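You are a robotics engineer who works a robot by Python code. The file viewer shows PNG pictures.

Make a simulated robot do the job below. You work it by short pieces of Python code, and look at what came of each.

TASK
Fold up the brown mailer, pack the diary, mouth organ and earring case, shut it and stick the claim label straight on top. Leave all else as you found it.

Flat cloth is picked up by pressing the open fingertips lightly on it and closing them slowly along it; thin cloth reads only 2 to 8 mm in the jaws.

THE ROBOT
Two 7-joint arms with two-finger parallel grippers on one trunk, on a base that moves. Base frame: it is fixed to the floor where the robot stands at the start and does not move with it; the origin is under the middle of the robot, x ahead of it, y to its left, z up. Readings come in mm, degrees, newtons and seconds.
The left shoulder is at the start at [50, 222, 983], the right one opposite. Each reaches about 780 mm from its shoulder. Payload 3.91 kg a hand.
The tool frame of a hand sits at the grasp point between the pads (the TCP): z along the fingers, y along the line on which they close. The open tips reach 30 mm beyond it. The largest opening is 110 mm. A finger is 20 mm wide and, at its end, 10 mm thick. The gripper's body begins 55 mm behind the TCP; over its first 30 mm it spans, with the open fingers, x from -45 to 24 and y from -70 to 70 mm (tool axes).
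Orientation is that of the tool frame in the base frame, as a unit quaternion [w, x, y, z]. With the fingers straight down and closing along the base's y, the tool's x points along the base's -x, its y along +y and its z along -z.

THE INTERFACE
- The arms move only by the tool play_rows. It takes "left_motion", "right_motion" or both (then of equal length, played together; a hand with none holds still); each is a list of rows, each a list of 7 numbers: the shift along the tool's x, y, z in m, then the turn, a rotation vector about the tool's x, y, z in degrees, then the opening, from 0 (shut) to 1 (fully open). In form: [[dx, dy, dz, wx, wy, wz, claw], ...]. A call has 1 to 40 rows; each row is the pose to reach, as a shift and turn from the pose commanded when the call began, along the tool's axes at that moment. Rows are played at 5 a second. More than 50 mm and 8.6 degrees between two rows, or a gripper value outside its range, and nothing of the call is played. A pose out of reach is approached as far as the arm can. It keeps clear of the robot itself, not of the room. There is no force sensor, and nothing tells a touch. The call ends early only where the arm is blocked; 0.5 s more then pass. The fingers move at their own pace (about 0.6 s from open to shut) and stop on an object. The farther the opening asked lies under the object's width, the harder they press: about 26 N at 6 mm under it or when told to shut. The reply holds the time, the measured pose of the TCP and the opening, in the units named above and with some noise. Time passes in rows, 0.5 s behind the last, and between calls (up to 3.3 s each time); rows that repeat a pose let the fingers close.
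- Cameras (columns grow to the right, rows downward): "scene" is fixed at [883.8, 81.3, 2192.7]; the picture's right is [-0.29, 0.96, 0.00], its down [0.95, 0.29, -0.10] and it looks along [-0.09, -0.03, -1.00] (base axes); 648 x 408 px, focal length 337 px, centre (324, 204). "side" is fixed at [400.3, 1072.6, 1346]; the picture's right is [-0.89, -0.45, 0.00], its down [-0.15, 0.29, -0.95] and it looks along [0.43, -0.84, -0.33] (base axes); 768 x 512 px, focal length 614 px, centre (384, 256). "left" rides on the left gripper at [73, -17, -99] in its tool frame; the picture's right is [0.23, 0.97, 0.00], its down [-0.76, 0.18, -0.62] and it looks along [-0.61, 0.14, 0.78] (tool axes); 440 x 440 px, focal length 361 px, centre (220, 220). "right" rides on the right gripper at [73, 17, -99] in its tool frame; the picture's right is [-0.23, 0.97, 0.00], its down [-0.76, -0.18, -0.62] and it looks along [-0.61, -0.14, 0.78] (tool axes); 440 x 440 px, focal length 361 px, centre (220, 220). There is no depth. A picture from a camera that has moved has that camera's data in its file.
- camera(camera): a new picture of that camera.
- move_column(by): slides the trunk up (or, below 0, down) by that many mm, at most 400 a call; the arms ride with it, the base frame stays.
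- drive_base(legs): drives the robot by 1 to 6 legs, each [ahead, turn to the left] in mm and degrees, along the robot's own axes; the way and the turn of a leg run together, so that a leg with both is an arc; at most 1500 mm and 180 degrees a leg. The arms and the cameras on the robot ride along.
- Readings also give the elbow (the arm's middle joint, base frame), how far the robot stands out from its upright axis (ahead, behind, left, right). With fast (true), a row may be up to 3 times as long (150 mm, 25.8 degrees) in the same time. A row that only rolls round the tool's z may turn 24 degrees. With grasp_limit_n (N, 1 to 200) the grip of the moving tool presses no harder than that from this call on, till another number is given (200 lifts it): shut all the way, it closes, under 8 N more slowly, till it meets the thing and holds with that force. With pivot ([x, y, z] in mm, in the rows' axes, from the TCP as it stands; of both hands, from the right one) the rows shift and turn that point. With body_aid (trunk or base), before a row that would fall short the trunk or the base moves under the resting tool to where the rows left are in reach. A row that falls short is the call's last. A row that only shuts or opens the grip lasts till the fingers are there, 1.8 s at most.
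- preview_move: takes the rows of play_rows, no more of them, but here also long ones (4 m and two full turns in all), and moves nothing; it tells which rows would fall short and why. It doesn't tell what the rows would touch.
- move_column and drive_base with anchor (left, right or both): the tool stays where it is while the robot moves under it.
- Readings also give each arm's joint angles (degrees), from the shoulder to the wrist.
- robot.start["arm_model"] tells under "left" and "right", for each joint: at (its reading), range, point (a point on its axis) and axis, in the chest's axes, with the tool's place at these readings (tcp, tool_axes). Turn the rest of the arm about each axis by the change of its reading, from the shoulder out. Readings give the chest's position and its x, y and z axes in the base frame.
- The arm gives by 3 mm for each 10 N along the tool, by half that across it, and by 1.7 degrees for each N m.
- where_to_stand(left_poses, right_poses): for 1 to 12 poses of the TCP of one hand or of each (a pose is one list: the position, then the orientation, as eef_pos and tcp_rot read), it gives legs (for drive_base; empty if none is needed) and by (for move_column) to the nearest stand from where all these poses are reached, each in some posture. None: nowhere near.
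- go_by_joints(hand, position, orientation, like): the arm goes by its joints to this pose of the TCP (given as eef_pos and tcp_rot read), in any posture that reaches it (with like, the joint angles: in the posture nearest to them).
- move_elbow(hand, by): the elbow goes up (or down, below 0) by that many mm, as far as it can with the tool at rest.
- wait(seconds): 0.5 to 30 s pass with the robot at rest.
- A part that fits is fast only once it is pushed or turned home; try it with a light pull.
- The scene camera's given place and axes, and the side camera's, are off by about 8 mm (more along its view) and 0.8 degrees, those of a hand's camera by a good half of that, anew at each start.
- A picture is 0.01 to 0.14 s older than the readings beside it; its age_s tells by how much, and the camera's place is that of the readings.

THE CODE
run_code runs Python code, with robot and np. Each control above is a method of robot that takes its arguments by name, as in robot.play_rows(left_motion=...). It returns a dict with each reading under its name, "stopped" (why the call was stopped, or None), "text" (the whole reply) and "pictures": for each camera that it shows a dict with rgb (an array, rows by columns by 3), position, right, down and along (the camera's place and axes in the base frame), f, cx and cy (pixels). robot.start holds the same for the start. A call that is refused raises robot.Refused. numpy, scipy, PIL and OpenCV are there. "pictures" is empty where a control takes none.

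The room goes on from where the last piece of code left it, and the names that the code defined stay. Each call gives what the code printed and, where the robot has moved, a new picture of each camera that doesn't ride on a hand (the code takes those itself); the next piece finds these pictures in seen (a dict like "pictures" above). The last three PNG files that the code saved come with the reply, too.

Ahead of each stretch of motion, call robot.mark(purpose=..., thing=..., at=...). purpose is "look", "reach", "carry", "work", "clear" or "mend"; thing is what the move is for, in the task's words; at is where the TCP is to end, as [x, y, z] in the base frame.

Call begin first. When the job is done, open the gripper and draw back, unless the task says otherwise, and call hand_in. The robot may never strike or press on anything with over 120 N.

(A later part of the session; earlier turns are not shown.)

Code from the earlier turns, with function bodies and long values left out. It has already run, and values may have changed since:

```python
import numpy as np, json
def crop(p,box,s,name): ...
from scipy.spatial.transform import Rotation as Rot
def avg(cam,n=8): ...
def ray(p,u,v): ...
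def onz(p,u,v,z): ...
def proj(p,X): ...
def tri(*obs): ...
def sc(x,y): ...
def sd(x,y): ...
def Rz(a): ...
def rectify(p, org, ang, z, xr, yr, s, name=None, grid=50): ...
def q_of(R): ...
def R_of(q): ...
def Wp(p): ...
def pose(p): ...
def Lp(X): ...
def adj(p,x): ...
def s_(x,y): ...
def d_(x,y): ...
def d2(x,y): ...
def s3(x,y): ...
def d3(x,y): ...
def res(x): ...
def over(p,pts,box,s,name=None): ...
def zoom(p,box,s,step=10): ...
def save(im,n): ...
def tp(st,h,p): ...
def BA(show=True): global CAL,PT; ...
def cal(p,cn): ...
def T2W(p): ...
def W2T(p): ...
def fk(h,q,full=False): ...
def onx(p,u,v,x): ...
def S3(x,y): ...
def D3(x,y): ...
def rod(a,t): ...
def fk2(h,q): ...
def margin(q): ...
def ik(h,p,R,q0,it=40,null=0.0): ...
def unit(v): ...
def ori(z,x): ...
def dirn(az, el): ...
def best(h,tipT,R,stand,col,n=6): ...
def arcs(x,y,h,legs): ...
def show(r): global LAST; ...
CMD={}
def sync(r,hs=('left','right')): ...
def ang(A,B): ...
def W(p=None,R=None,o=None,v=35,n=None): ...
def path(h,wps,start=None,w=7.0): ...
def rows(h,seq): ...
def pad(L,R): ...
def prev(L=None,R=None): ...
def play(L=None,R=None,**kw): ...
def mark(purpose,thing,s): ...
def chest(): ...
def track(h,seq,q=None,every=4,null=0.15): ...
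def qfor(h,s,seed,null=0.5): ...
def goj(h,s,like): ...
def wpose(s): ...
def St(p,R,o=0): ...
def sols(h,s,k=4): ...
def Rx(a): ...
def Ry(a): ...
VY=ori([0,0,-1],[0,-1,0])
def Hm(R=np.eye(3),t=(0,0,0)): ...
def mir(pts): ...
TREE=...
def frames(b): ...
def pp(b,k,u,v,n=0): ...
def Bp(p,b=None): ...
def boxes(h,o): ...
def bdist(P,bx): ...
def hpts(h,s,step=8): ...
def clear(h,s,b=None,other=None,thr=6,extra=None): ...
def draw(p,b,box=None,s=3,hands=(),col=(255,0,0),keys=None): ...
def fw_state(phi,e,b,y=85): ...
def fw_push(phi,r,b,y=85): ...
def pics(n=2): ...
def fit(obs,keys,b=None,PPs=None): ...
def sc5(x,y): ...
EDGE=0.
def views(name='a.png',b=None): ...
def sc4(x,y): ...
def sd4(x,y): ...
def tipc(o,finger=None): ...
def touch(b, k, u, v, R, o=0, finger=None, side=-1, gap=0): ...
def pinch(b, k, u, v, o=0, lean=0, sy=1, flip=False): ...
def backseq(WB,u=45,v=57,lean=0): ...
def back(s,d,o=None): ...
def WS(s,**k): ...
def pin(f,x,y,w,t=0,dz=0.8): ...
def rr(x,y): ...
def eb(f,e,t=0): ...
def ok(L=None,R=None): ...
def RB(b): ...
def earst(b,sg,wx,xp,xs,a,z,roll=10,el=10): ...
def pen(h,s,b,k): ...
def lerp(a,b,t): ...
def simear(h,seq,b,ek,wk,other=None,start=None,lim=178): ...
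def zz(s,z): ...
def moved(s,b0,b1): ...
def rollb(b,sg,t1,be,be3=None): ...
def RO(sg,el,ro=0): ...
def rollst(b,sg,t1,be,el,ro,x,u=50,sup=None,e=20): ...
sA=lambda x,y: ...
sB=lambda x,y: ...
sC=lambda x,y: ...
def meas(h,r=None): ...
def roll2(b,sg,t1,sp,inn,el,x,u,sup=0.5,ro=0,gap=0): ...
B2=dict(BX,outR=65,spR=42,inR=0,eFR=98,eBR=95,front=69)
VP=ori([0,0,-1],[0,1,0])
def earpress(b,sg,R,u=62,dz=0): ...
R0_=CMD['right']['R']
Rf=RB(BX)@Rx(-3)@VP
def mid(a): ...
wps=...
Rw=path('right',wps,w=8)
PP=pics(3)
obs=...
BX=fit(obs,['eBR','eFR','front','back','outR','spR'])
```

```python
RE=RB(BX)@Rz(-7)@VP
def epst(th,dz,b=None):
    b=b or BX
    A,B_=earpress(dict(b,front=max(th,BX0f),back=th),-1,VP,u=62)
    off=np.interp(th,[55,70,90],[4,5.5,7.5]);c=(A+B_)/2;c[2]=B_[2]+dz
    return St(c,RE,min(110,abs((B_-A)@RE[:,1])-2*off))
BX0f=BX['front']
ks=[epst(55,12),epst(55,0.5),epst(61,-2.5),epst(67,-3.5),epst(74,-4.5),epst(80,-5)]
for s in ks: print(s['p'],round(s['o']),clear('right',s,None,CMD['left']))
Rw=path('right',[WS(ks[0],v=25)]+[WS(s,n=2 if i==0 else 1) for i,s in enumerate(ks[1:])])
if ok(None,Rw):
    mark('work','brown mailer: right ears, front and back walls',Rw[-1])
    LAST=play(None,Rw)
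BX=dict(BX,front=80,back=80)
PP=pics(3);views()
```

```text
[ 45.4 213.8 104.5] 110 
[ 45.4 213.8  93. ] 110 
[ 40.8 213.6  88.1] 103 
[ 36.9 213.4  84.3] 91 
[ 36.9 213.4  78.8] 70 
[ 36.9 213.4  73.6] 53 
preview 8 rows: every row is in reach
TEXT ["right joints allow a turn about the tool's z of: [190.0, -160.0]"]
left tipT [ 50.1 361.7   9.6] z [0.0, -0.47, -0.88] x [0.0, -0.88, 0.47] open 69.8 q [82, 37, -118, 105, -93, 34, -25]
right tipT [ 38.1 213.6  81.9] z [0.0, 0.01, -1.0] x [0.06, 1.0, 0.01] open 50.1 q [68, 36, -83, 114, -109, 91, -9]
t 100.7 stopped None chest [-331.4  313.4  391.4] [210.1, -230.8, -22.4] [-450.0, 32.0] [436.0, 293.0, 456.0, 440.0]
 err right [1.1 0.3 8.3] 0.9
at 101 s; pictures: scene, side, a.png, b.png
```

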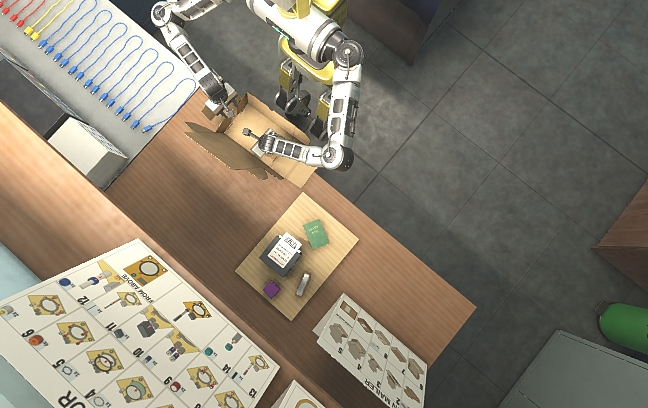

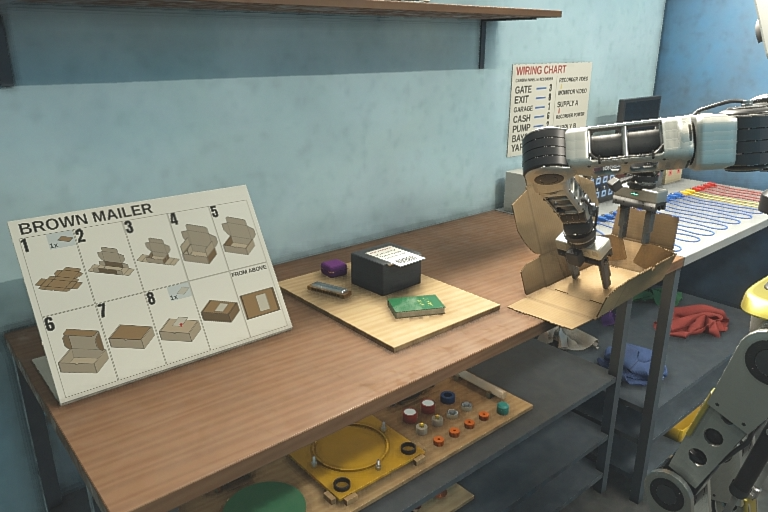

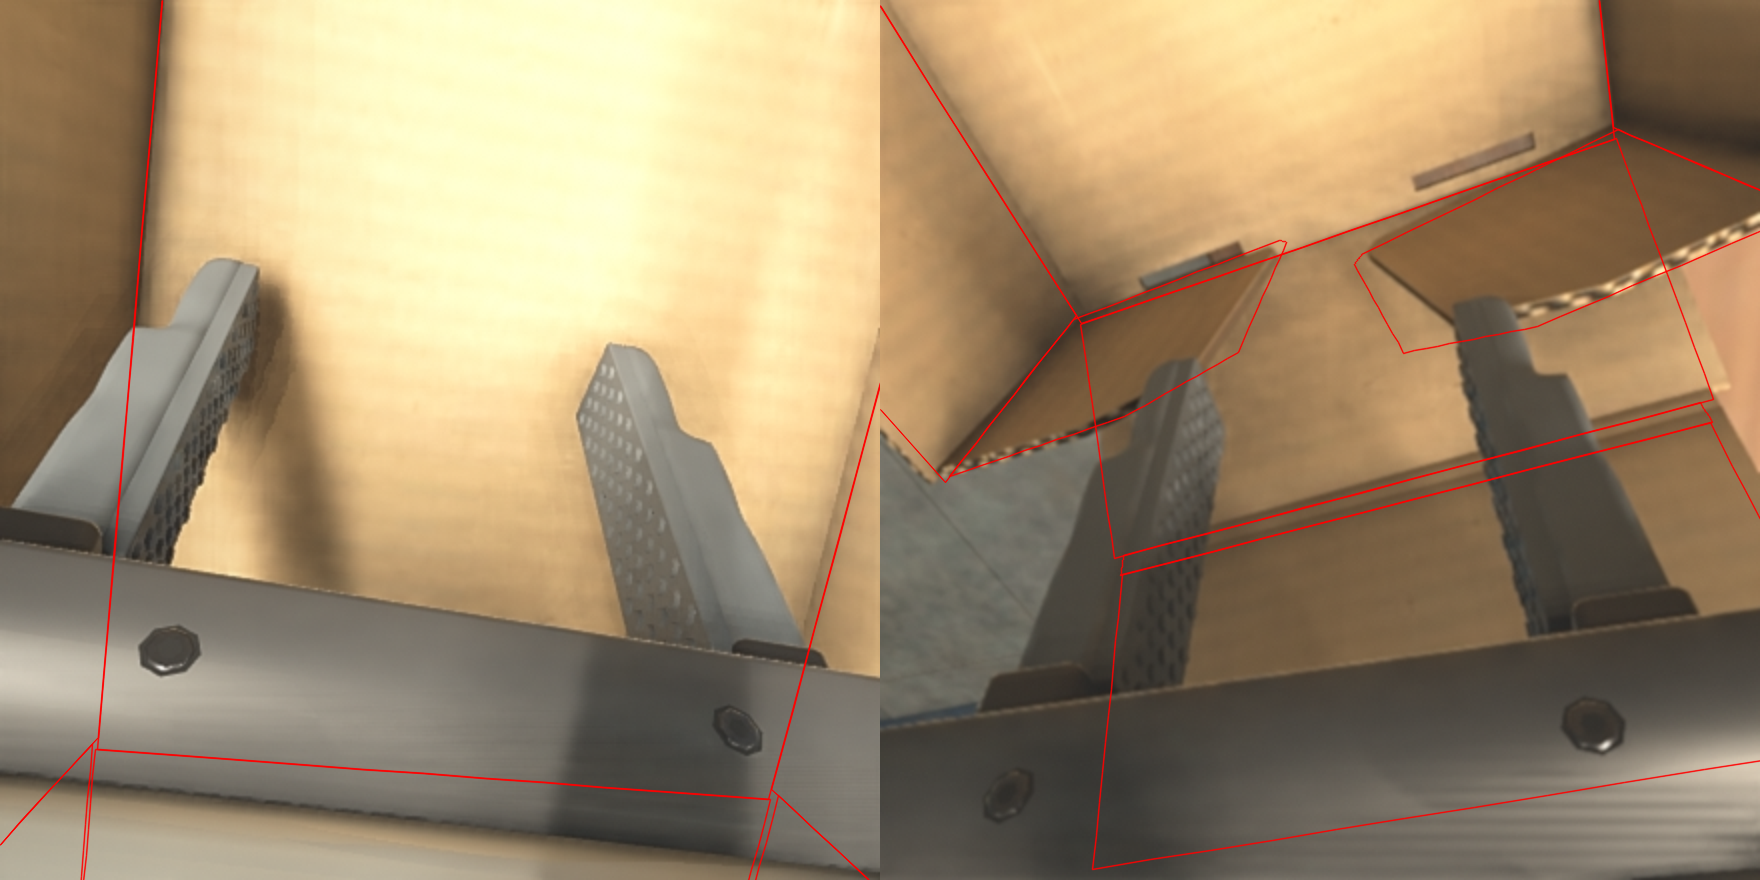

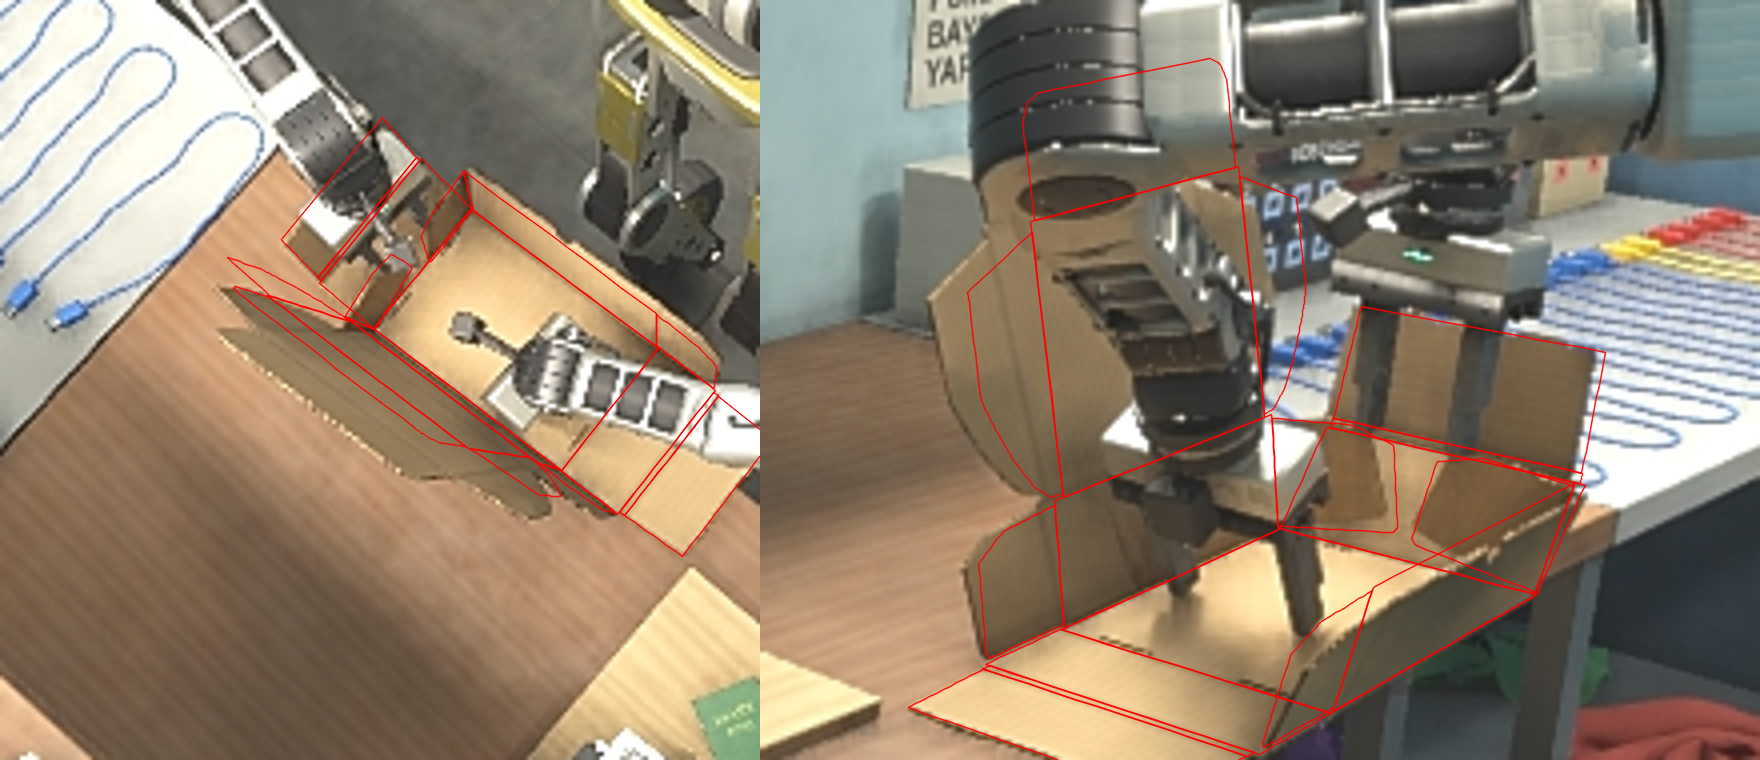

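```python
PP=pics(5)
obs=[('right','eBR',77,58,*rr(1455,322)),('right','eBR',77,6,*rr(1370,255)),('right','eFR',77,-6,*rr(1275,255)),('right','front',75,123.5,*rr(935,478)),('side','eBL',77,-58,*sd4(966,568)),('scene','front',75,123.5,*sc4(468,167))]
BX=fit(obs,['eBR','eFR','front','back'])
save(np.vstack([draw(PP['right'],BX,(0,80,440,260),4),draw(PP['right'],None,(0,80,440,260),4)]),'a.png')
m=meas('right');m['o']=50.1
for k,f in (('eFR',-1),('eBR',1)):
    M=frames(BX)[k];C=tipc(50.1,f)@m['R'].T+m['p'];print(k,((C-M[:3,3])@M[:3,:3]).round(1)[[0,1,2,4,5,6]])
```

```text
{'eBR': 91.8, 'eFR': 94.8, 'front': 75.9, 'back': 70.7} res [ 0.9  1.4 -2.6 -1.2  1.6 -0.8 -1.1  1.9 -0.  -1.3 -0.4  0.2]
eFR [[ 73.7 -62.3 -12. ]
 [ 67.4 -63.4 -10.7]
 [ 66.2 -66.7 -10.5]
 [ 77.7 -62.    7.6]
 [ 71.4 -63.1   8.9]
 [ 70.2 -66.5   9.1]]
eBR [[ 79.6  55.4 -14.2]
 [ 73.3  57.1 -14.7]
 [ 72.5  60.6 -15. ]
 [ 78.1  56.5   5.7]
 [ 71.9  58.2   5.2]
 [ 71.   61.6   4.9]]
at 101 s; pictures: a.png
```

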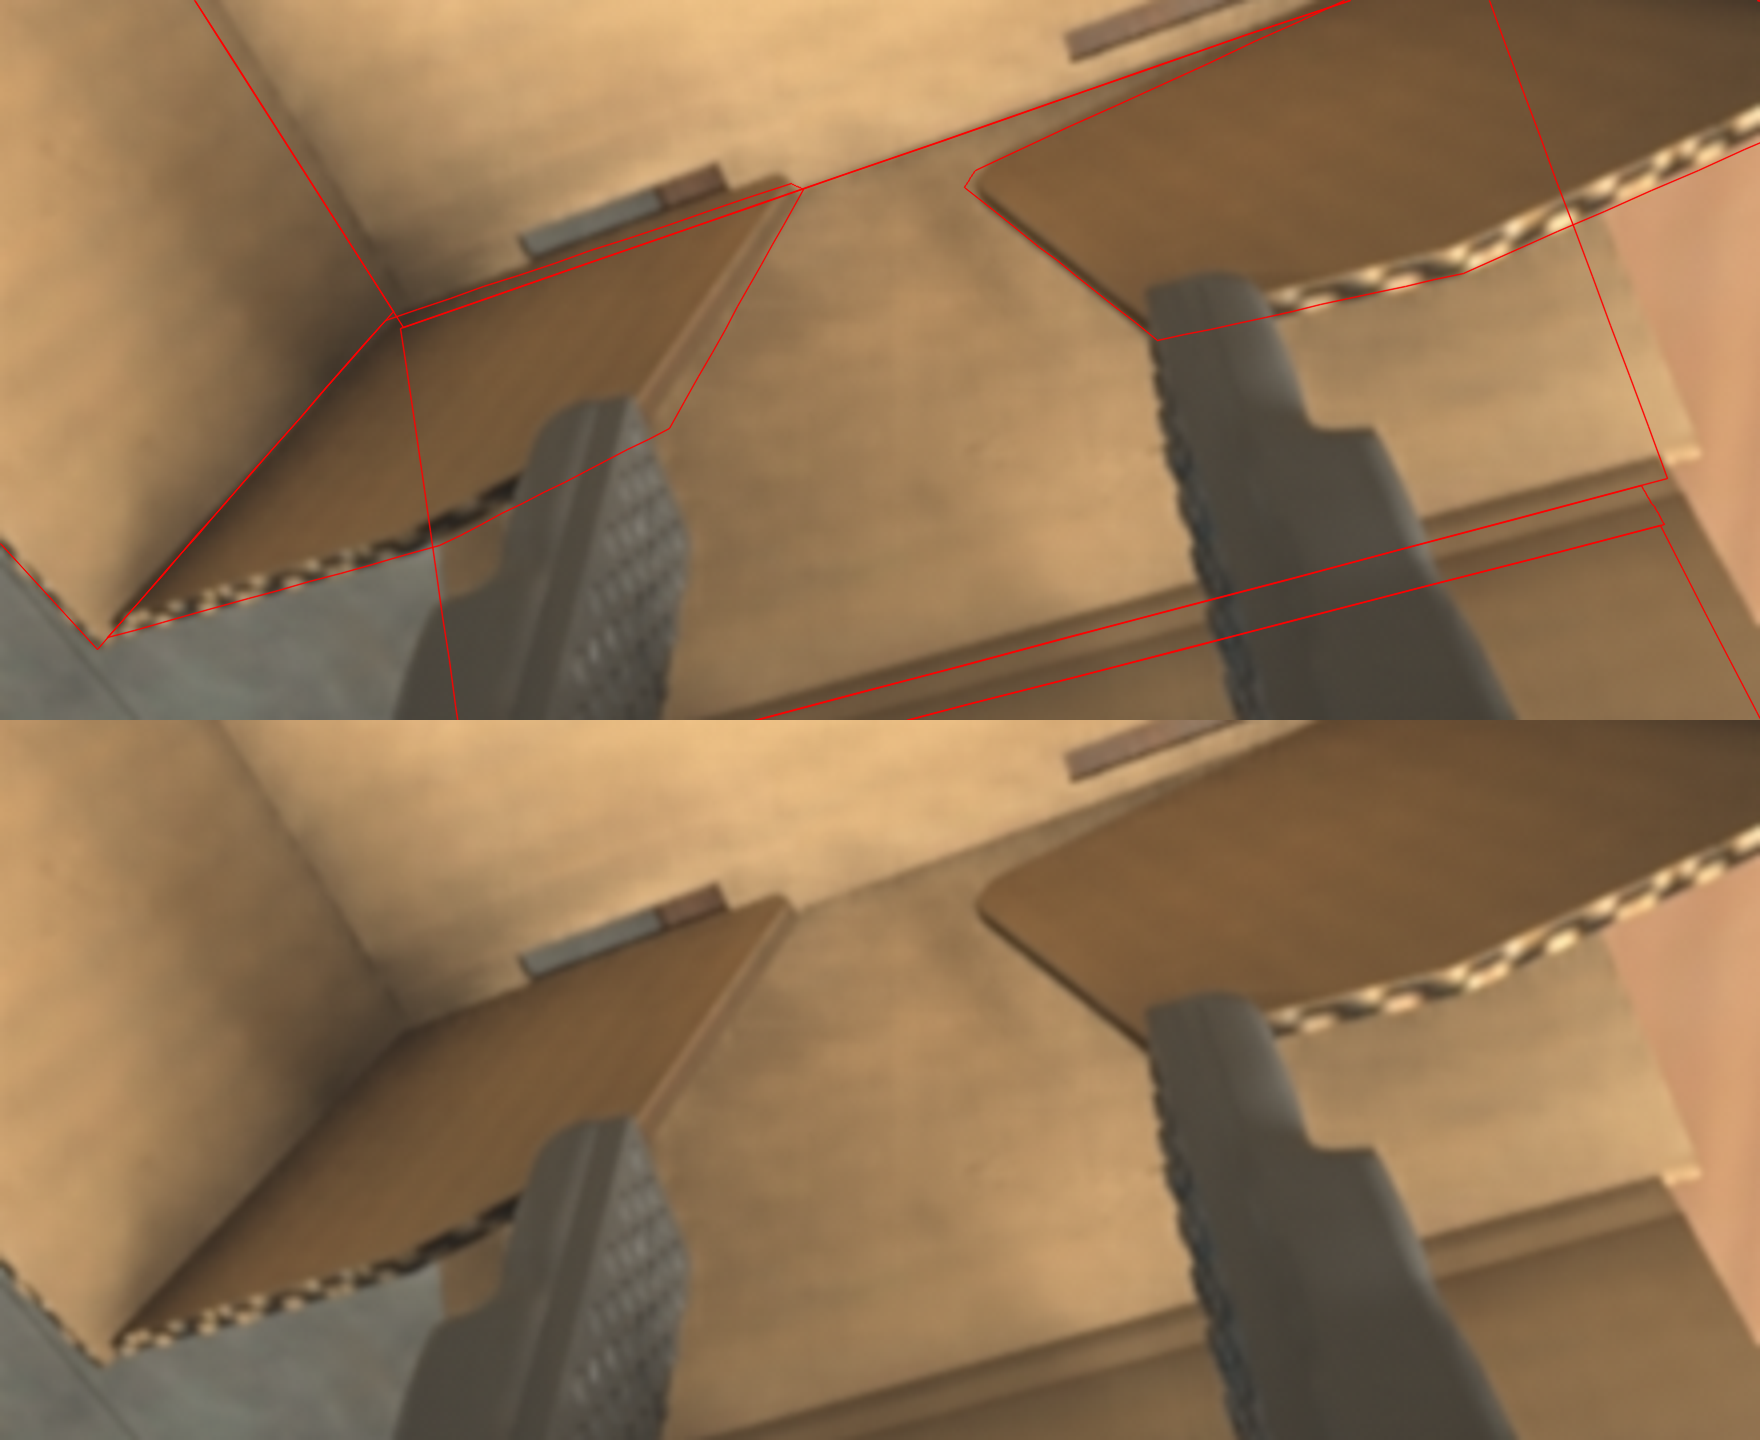

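```python
def epst2(th,e,defl,u=68,b=None):
    b=b or BX
    A,B_=earpress(dict(b,front=th,back=th,eFR=e,eBR=e),-1,VP,u=u)
    c=(A+B_)/2;c[2]-=defl
    return St(c,RB(b)@Rz(np.interp(th,[75,90],[-7,-2]))@VP,np.linalg.norm(B_-A)-12)
kr=[epst2(80,97,9.5),epst2(84,103,10.5),epst2(88,108,11.5),epst2(90,111,12.5)]
print(CMD['right']['p'],CMD['right']['o'])
for s in kr: print(s['p'],round(s['o']))
BU=dict(BX,front=90,back=90,eFR=110,eBR=110)
EBU=[(92,92,86,52,0),(98,98,76,50,0),(96,96,56,50,0),(66,96,50,50,0),(44,96,30,50,0),(34,96,2,50,0),(36,94,-24,50,0),(52,88,-34,50,0),(68,85,-34,50,0),(77,83.5,-34,50,0)]
sb=[earst(BU,1,1,*k) for k in EBU]
bb=simear('left',sb[1:],BU,'eBL',None,kr[-1],start=sb[0])
sf=[earst(BU,1,-1,*k) for k in EBU]
bb=simear('left',sf[1:],dict(BU,eBL=92),'eFL',None,kr[-1],start=sf[0])
L0_=CMD['left']
lw=[W([48,385,45],Rx(-32)@VY,55,v=30),W([52,455,75],RB(BX)@Rx(-52)@VY,25,v=45),W([88,535,62],RB(BX)@Rx(-74)@VY,0,v=45),WS(sb[0],v=35)]
Lw=path('left',lw,w=8);print(len(Lw))
for i,s in enumerate(Lw): print(s['p'],round(s['o']),clear('left',s,BU if i>2 else BX,kr[min(3,max(0,i-2))],thr=10))
track('left',Lw+path('left',[WS(s) for s in sb[1:]],start=Lw[-1]))
```

```text
[ 36.9 213.4  73.6] 52.59357655639015
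[ 36.6 220.7  67.2] 41
[ 36.2 227.7  62. ] 33
[ 35.9 233.4  56.6] 27
[ 35.7 236.7  53.4] 25
[117.3 540.3  50.1] 0 None 90 eBL 0 
[116.4 520.2  50.1] 0 None 90 eBL 0 
[101.8 513.4  50.1] 30 None 90 eBL 29 
[ 91.9 492.8  50.1] 52 None 90 eBL 60 
[ 88.4 464.6  50.1] 62 None 90 eBL 90 
[ 89.8 438.6  50.1] 58 None 90 eBL 119 
[ 95.4 428.9  50.1] 36 None 90 eBL 140 tip-/back:6 fin-/back:6 cam/wL:7
[101.8 429.2  50.1] 17 None 90 eBL 158 tip-/back:3 fin-/back:3 cam/wL:7
[105.6 429.5  50.1] 6 None 90 eBL 174 tip+/back:5 tip-/back:1 fin+/back:5 fin-/back:1 cam/wL:7
[-78.4 529.6  50.1] 0 None 90 eFL 0 
[-75.3 509.7  50.1] 0 None 90 eFL 0 
[-60.  504.6  50.1] 30 None 90 eFL 29 
[-47.9 485.2  50.1] 52 None 90 eFL 60 
[-41.4 457.5  50.1] 62 None 90 eFL 90 
[-40.  431.5  50.1] 58 None 90 eFL 119 
[-44.4 421.3  50.1] 36 None 90 eFL 140 tip+/front:6 fin+/front:6
[-50.9 420.9  50.1] 17 None 90 eFL 158 tip+/front:3 fin+/front:3
[-54.7 420.7  50.1] 6 None 90 eFL 174 tip+/front:1 tip-/front:5 fin+/front:1 fin-/front:5
9
[ 48.5 371.4  27.6] 62 cam/O.cam:19
[ 48. 385.  45.] 55 
[ 48.5 404.3  58.8] 45 
[ 49.9 429.1  70.3] 35 body/wL:-4
[ 52. 455.  75.] 25 body/wL:-5
[ 58.7 482.7  73.1] 17 
[ 71.8 511.7  68.2] 8 
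[ 88. 535.  62.] 0 tip-/eBL:4
[110.8 549.9  52.1] 0 tip+/eBL:7
  left 3 [  74.   61. -103.  110.  -66.   36.  -61.] m 34 e 0.0
  left 7 [  48.   61.  -82.   73.  -16.   67. -120.] m 48 e 0.0
  left 11 [  45.   53.  -79.   64.  -13.   71. -123.] m 44 e 0.0
  left 15 [  43.   50.  -79.   76.  -16.   57. -121.] m 51 e 0.0
  left 17 [  44.   48.  -78.   73.  -16.   58. -120.] m 52 e 0.0
at 101 s; pictures: none, as the robot has not moved
```

```python
EBU=[(92,92,88,52,0,7),(98,98,76,52,0,7),(96,96,56,52,0,7),(66,96,50,52,0,7),(44,96,30,52,0,7),(34,96,2,52,0,7),(36,94,-24,52,0,7),(52,88,-34,52,0,7),(68,85,-34,52,0,7),(77,83.5,-34,52,0,7)]
sb=[earst(BU,1,1,*k) for k in EBU]
lw=[W([38,385,45],Rx(-32)@VY,55,v=30),W([24,465,72],RB(BX)@Rx(-52)@VY,25,v=45),W([50,545,62],RB(BX)@Rx(-76)@VY,0,v=45),WS(sb[0],v=35)]
Lw=path('left',lw,w=8);print(len(Lw))
Rw=[CMD['right']]*3+path('right',[WS(s,n=n) for s,n in zip(kr,(1,1,1,2))])
for i,s in enumerate(Lw): print(s['p'],round(s['o']),clear('left',s,BU if i>2 else BX,Rw[min(len(Rw)-1,i)],thr=10))
if ok(Lw,Rw):
    mark('reach','brown mailer: back-left ear',Lw[-1])
    LAST=play(Lw,Rw)
    BX=dict(BU)
PP=pics(3);views()
```

```text
11
[ 43.7 370.9  27.9] 62 
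[ 38. 385.  45.] 55 
[ 32.  406.8  57.7] 45 
[ 26.5 435.9  67.8] 35 
[ 24. 465.  72.] 25 
[ 27.6 496.3  70.3] 17 
[ 32.3 511.9  68.3] 12 
[ 37.  527.6  66.4] 8 
[ 50. 545.  62.] 0 
[ 74.1 549.9  57.4] 0 
[110.7 551.9  52.1] 0 tip+/eBL:10
preview 11 rows: every row is in reach
TEXT ["left joints allow a turn about the tool's z of: [50.0, -320.0]", "right joints allow a turn about the tool's z of: [200.0, -160.0]"]
left tipT [111.2 553.   52.1] z [0.05, -0.99, -0.12] x [0.01, -0.12, 0.99] open 0.0 q [50, 51, -89, 52, -4, 83, -128]
right tipT [ 36.9 238.5  59.8] z [0.01, 0.02, -1.0] x [-0.03, 1.0, 0.02] open 25.3 q [67, 31, -85, 111, -112, 89, -12]
t 103.7 stopped None chest [-331.6  313.4  388.7] [210.1, -230.8, -22.4] [-450.0, 32.0] [493.0, 293.0, 503.0, 417.0]
 err left [ 0.5  1.1 -0. ] 0.3
 err right [1.2 1.8 6.4] 1.5
at 104 s; pictures: scene, side, a.png, b.png
```

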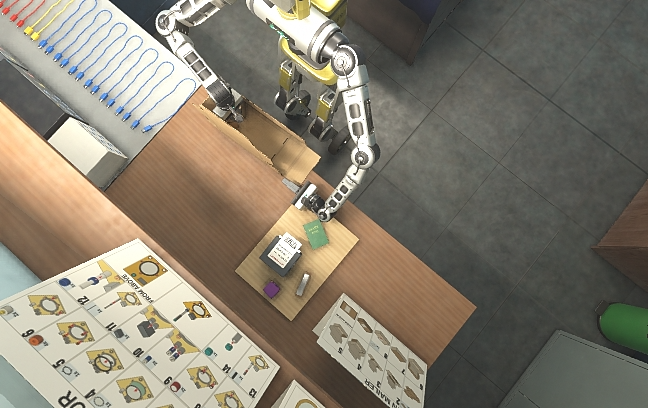

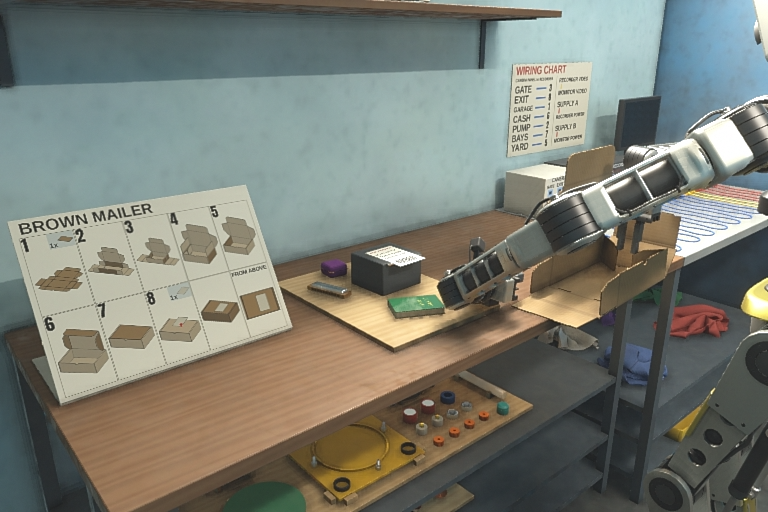

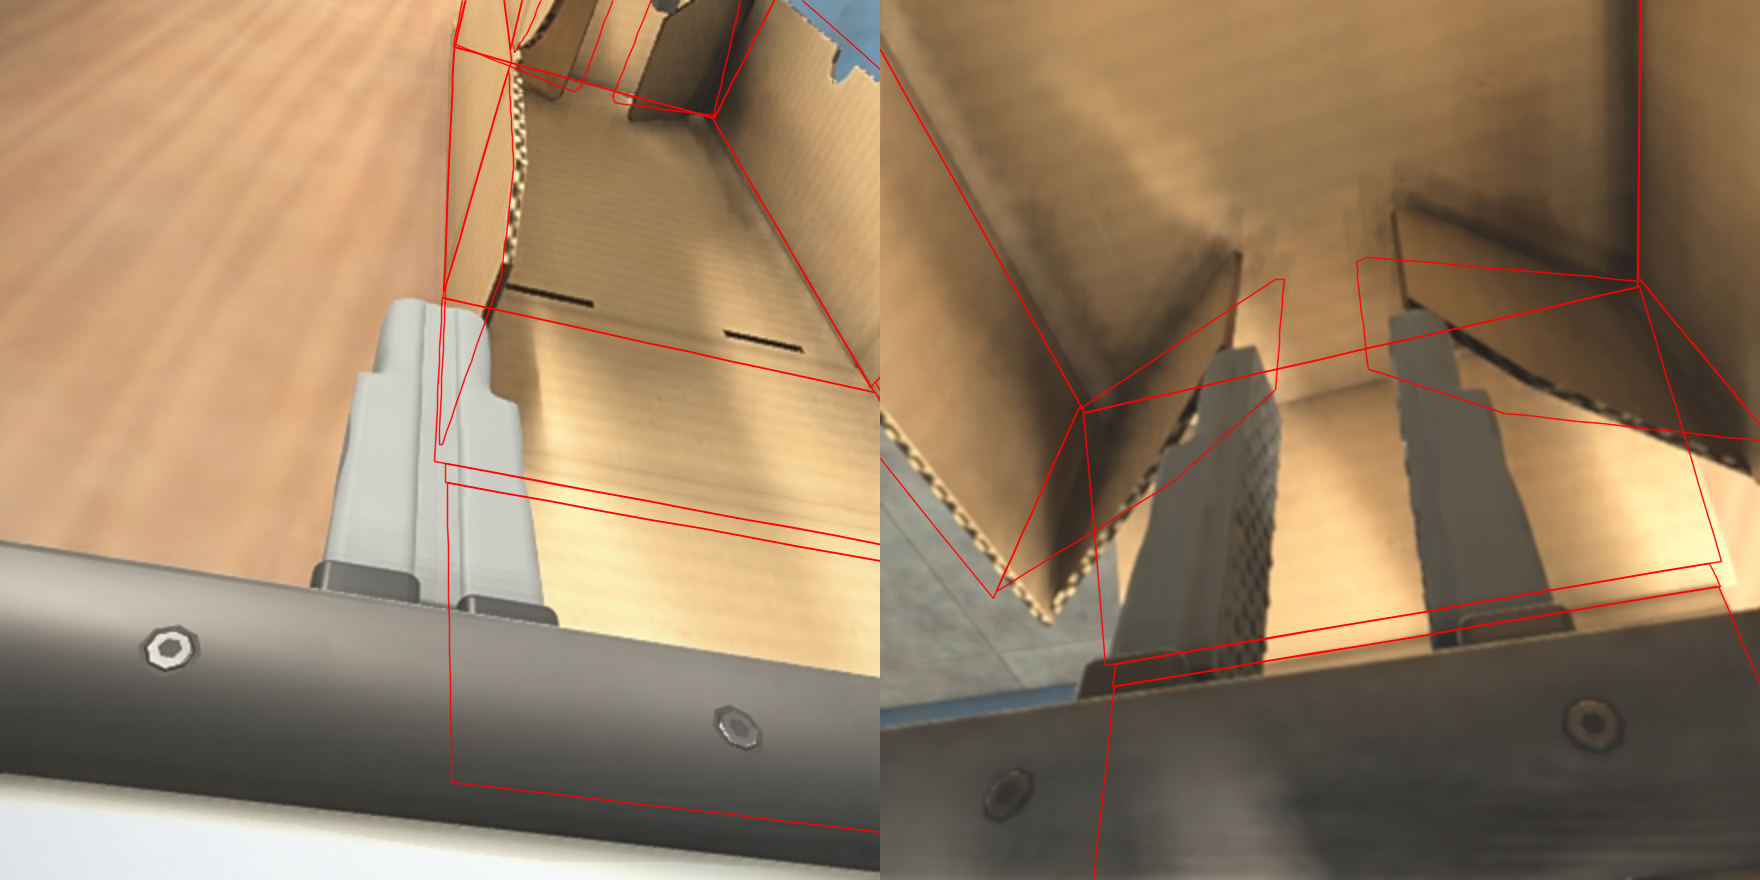

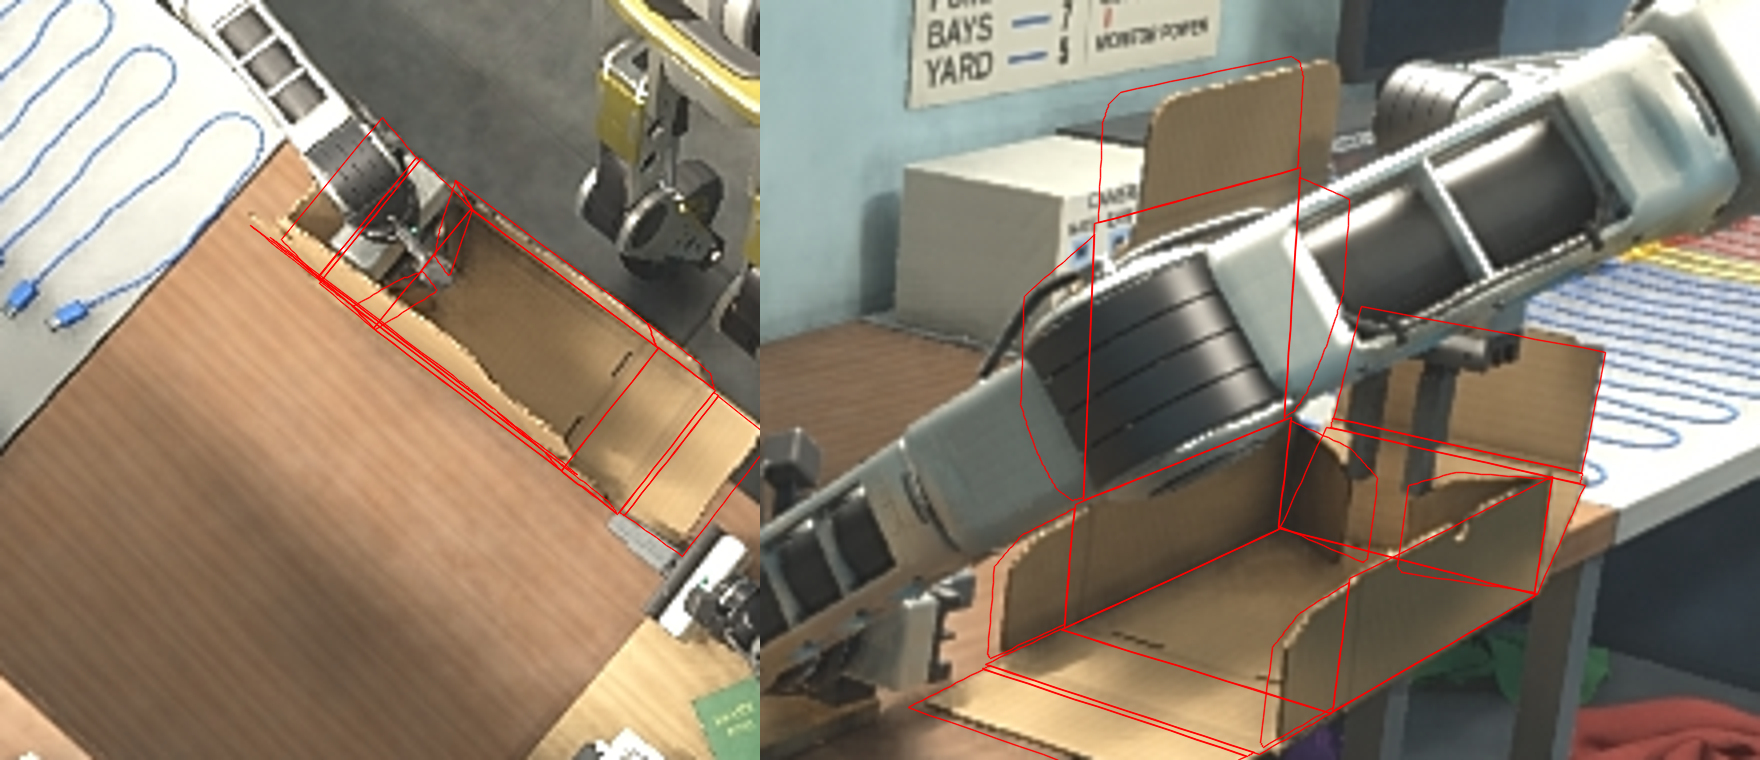

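```python
PP=pics(5)
save(draw(PP['side'],None,(490,220,700,340),8),'a.png');save(draw(PP['scene'],None,(185,80,330,200),9),'b.png');save(np.hstack([draw(PP['left'],None,(150,0,440,300),3),draw(PP['right'],None,(0,60,440,360),3)]),'c.png')
```

```text
at 104 s; pictures: a.png, b.png
```

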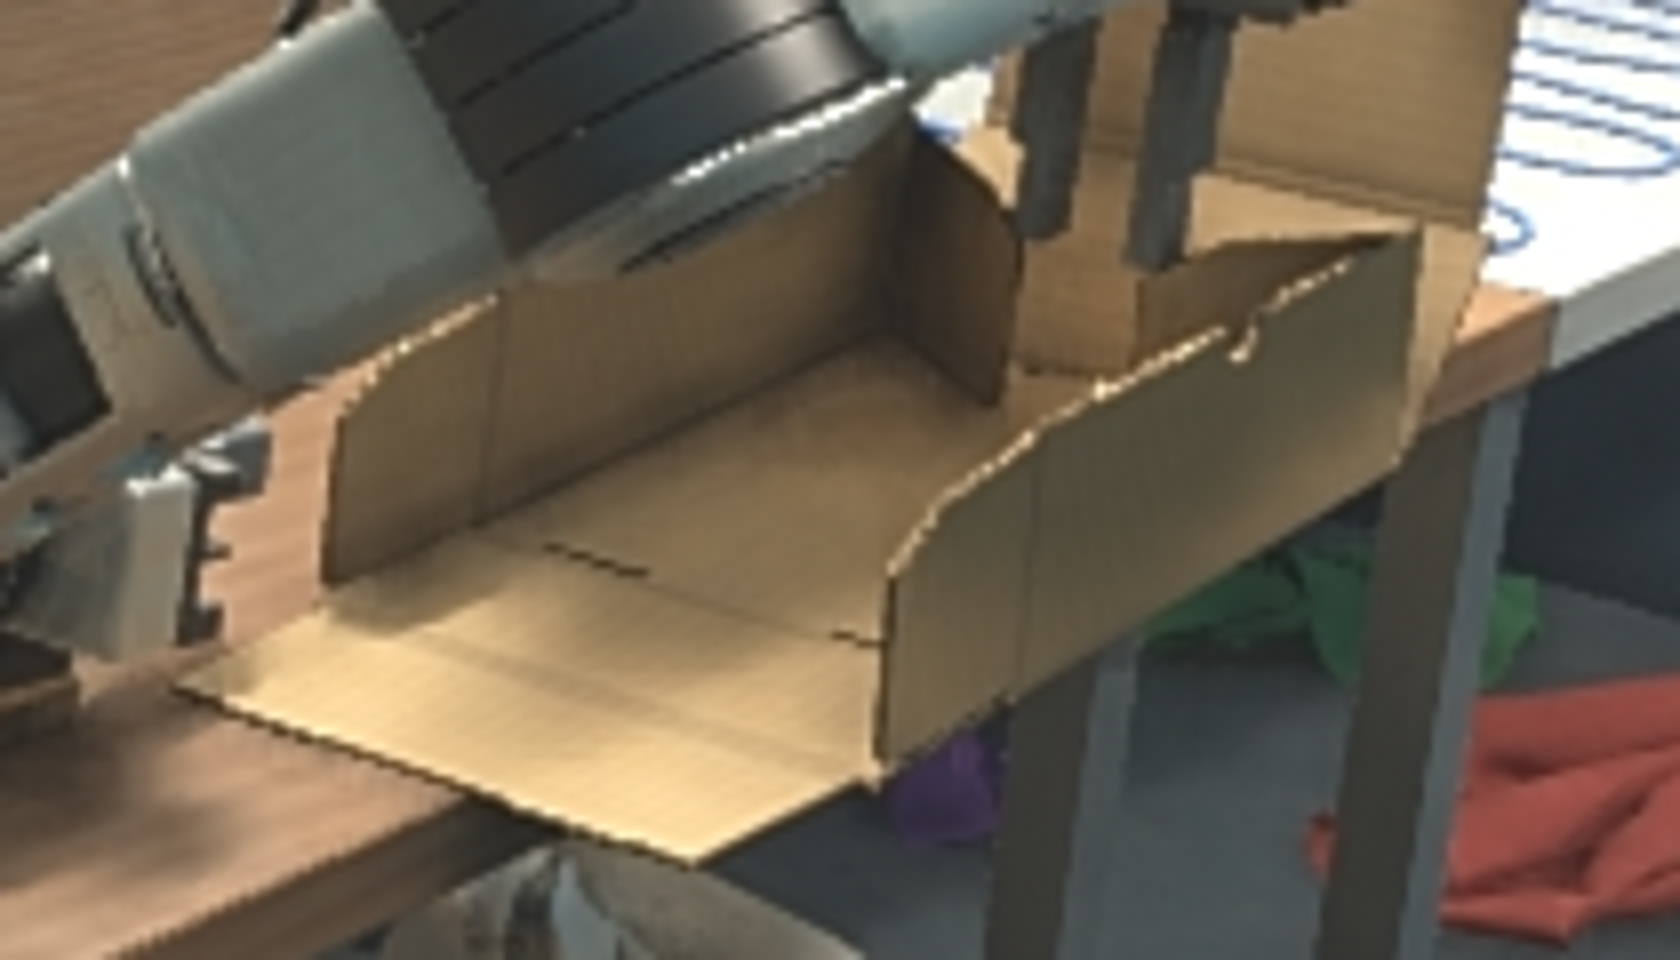

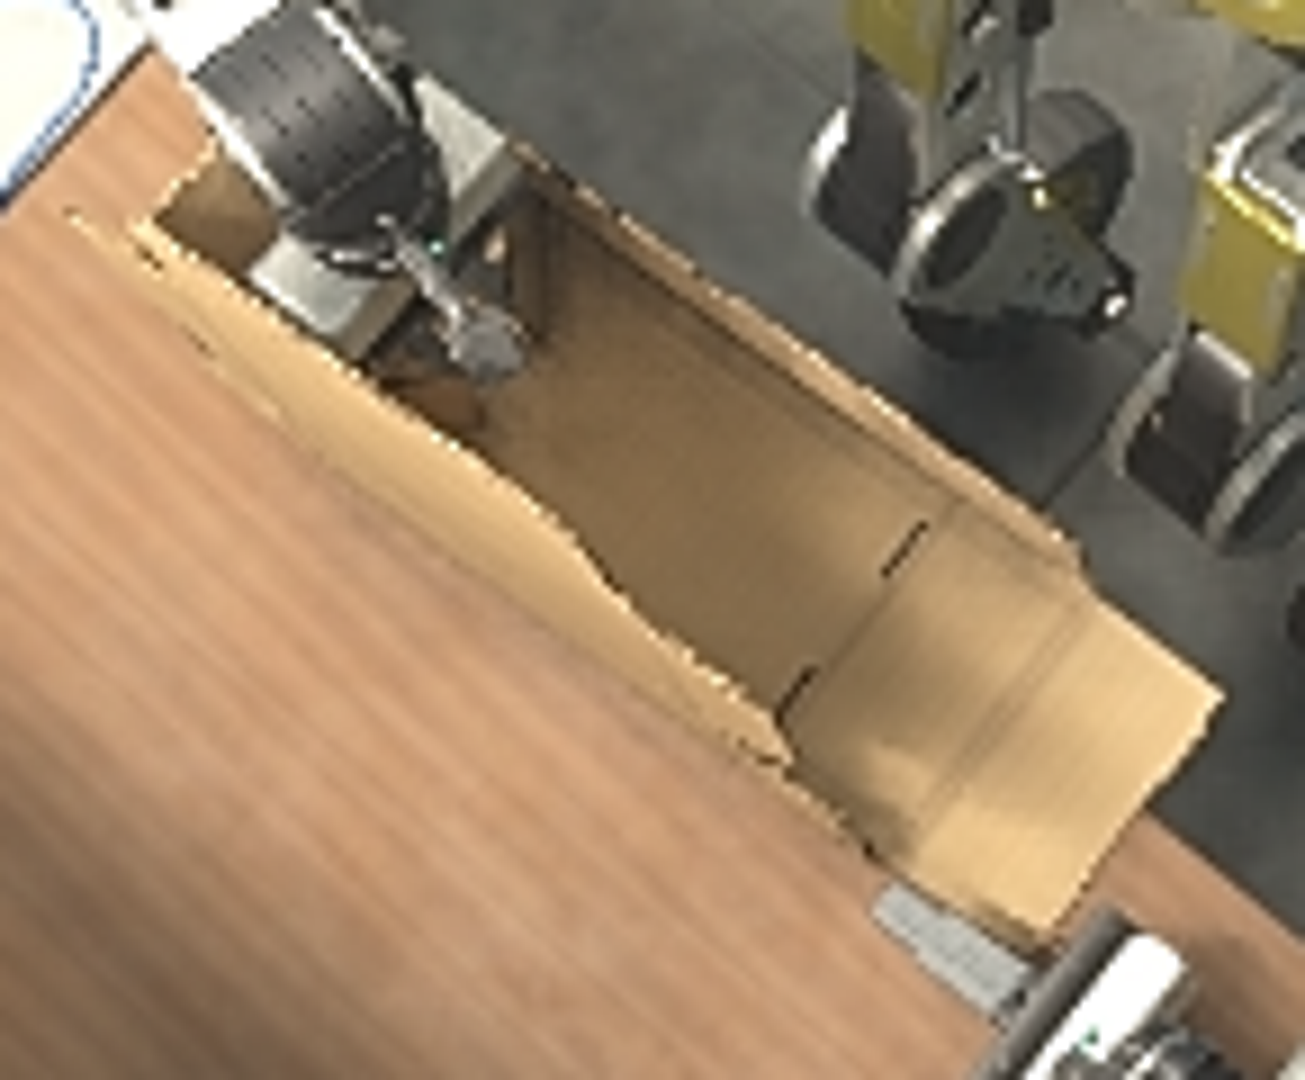

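```python
def frames(b):
    B=Hm(Rz(b['yaw']),(b['x'],b['y'],b['z']))
    if b.get('roll'): B=B@Hm(t=(0,-126.5,0))@Hm(Rx(b['roll']))@Hm(t=(0,126.5,0))
    if b['tilt']: B=Hm(t=(EDGE,0,0))@Hm(Ry(-b['tilt']))@Hm(t=(-EDGE,0,0))@B
    F={'base':B}
    for k,(par,t,a) in TREE.items(): F[k]=F[par]@Hm(Rz(a),(t[0],t[1],0))@Hm(Ry(-b[k]))
    return F
s8=lambda x,y:(490+x/8,220+y/8);s9=lambda x,y:(185+x/9,80+y/9);ll=lambda x,y:(x/2,y/2)
obs=[('side','inL',73.5,-76.5,*s8(172,688)),('side','inL',73.5,76.5,*s8(695,865)),('side','eBL',77,-58,*s8(340,415)),('side','eFL',77,58,*s8(890,570)),('side','front',75,123.5,*s8(1420,228)),('side','base',-82,-124,*s8(1398,462)),
('side','eBR',77,6,*s8(1000,400)),('side','eBR',77,58,*s8(1020,235)),
('scene','inL',73.5,76.5,*s9(1225,697)),('scene','inL',73.5,-76.5,*s9(1048,930)),('scene','base',-60.5,120,*s9(925,522)),('scene','base',-27,120,*s9(885,577)),('scene','base',27,120,*s9(815,667)),
('left','base',60.5,120,*ll(507,287)),('left','base',27,120,*ll(593,305)),('left','base',-27,120,*ll(724,333)),('left','base',-60.5,120,*ll(803,350)),('left','eFR',77,-6,*ll(630,120)),('left','eBR',77,6,*ll(562,97)),
('right','front',75,123.5,*rr(1050,622)),('right','eFR',77,-6,*rr(1238,255)),('right','eBR',77,6,*rr(1395,210)),('right','eBR',77,58,*rr(1408,300)),('side','flap',65,105,*sd4(1152,108)),('side','flap',65,-105,*sd4(1337,65))]
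BX['roll']=0.0
bb=fit(obs,['x','y','yaw','roll','front','back','eFR','eBR','lid'],dict(BX,eFR=125,eBR=125))
BX=bb;views()
m=meas('right')
for k,f in (('eFR',-1),('eBR',1)):
    M=frames(BX)[k];C=tipc(25.3,f)@m['R'].T+m['p'];print(k,((C-M[:3,3])@M[:3,:3]).round(1)[[0,1,2,4,5,6]])
```

```text
{'x': 30.5, 'y': 323.7, 'yaw': 3.8, 'roll': -0.4, 'front': 94.3, 'back': 92.2, 'eFR': 126.7, 'eBR': 128.3, 'lid': -1.1} res [-0.   0.9 -0.4  1.1  1.1  0.2 -1.4  0.  -0.3 -1.1  0.9 -0.5 -0.2  0.5  0.6  1.2  0.2  0.1 -2.4  3.5  0.4  0.1 -0.   0.3 -0.1  0.4  0.  -0.4  0.5 -0.   1.4
  0.4  1.4  0.5 -0.4 -1.4 -0.7 -1.1 -0.   1.1 -0.1 -0.6  0.2 -0.8  0.5  1.1  0.1  0.2 -0.1 -0.3]
eFR [[ 69.2 -61.7 -16.5]
 [ 64.2 -60.6 -12.4]
 [ 62.4 -63.4 -11.1]
 [ 81.7 -62.3  -0.8]
 [ 76.7 -61.2   3.2]
 [ 74.9 -64.1   4.5]]
eBR [[ 69.2  59.4 -20.1]
 [ 64.   58.8 -16.2]
 [ 62.2  61.7 -15.1]
 [ 81.   60.   -3.9]
 [ 75.8  59.3  -0.1]
 [ 74.   62.3   1.1]]
at 104 s; pictures: a.png, b.png
```

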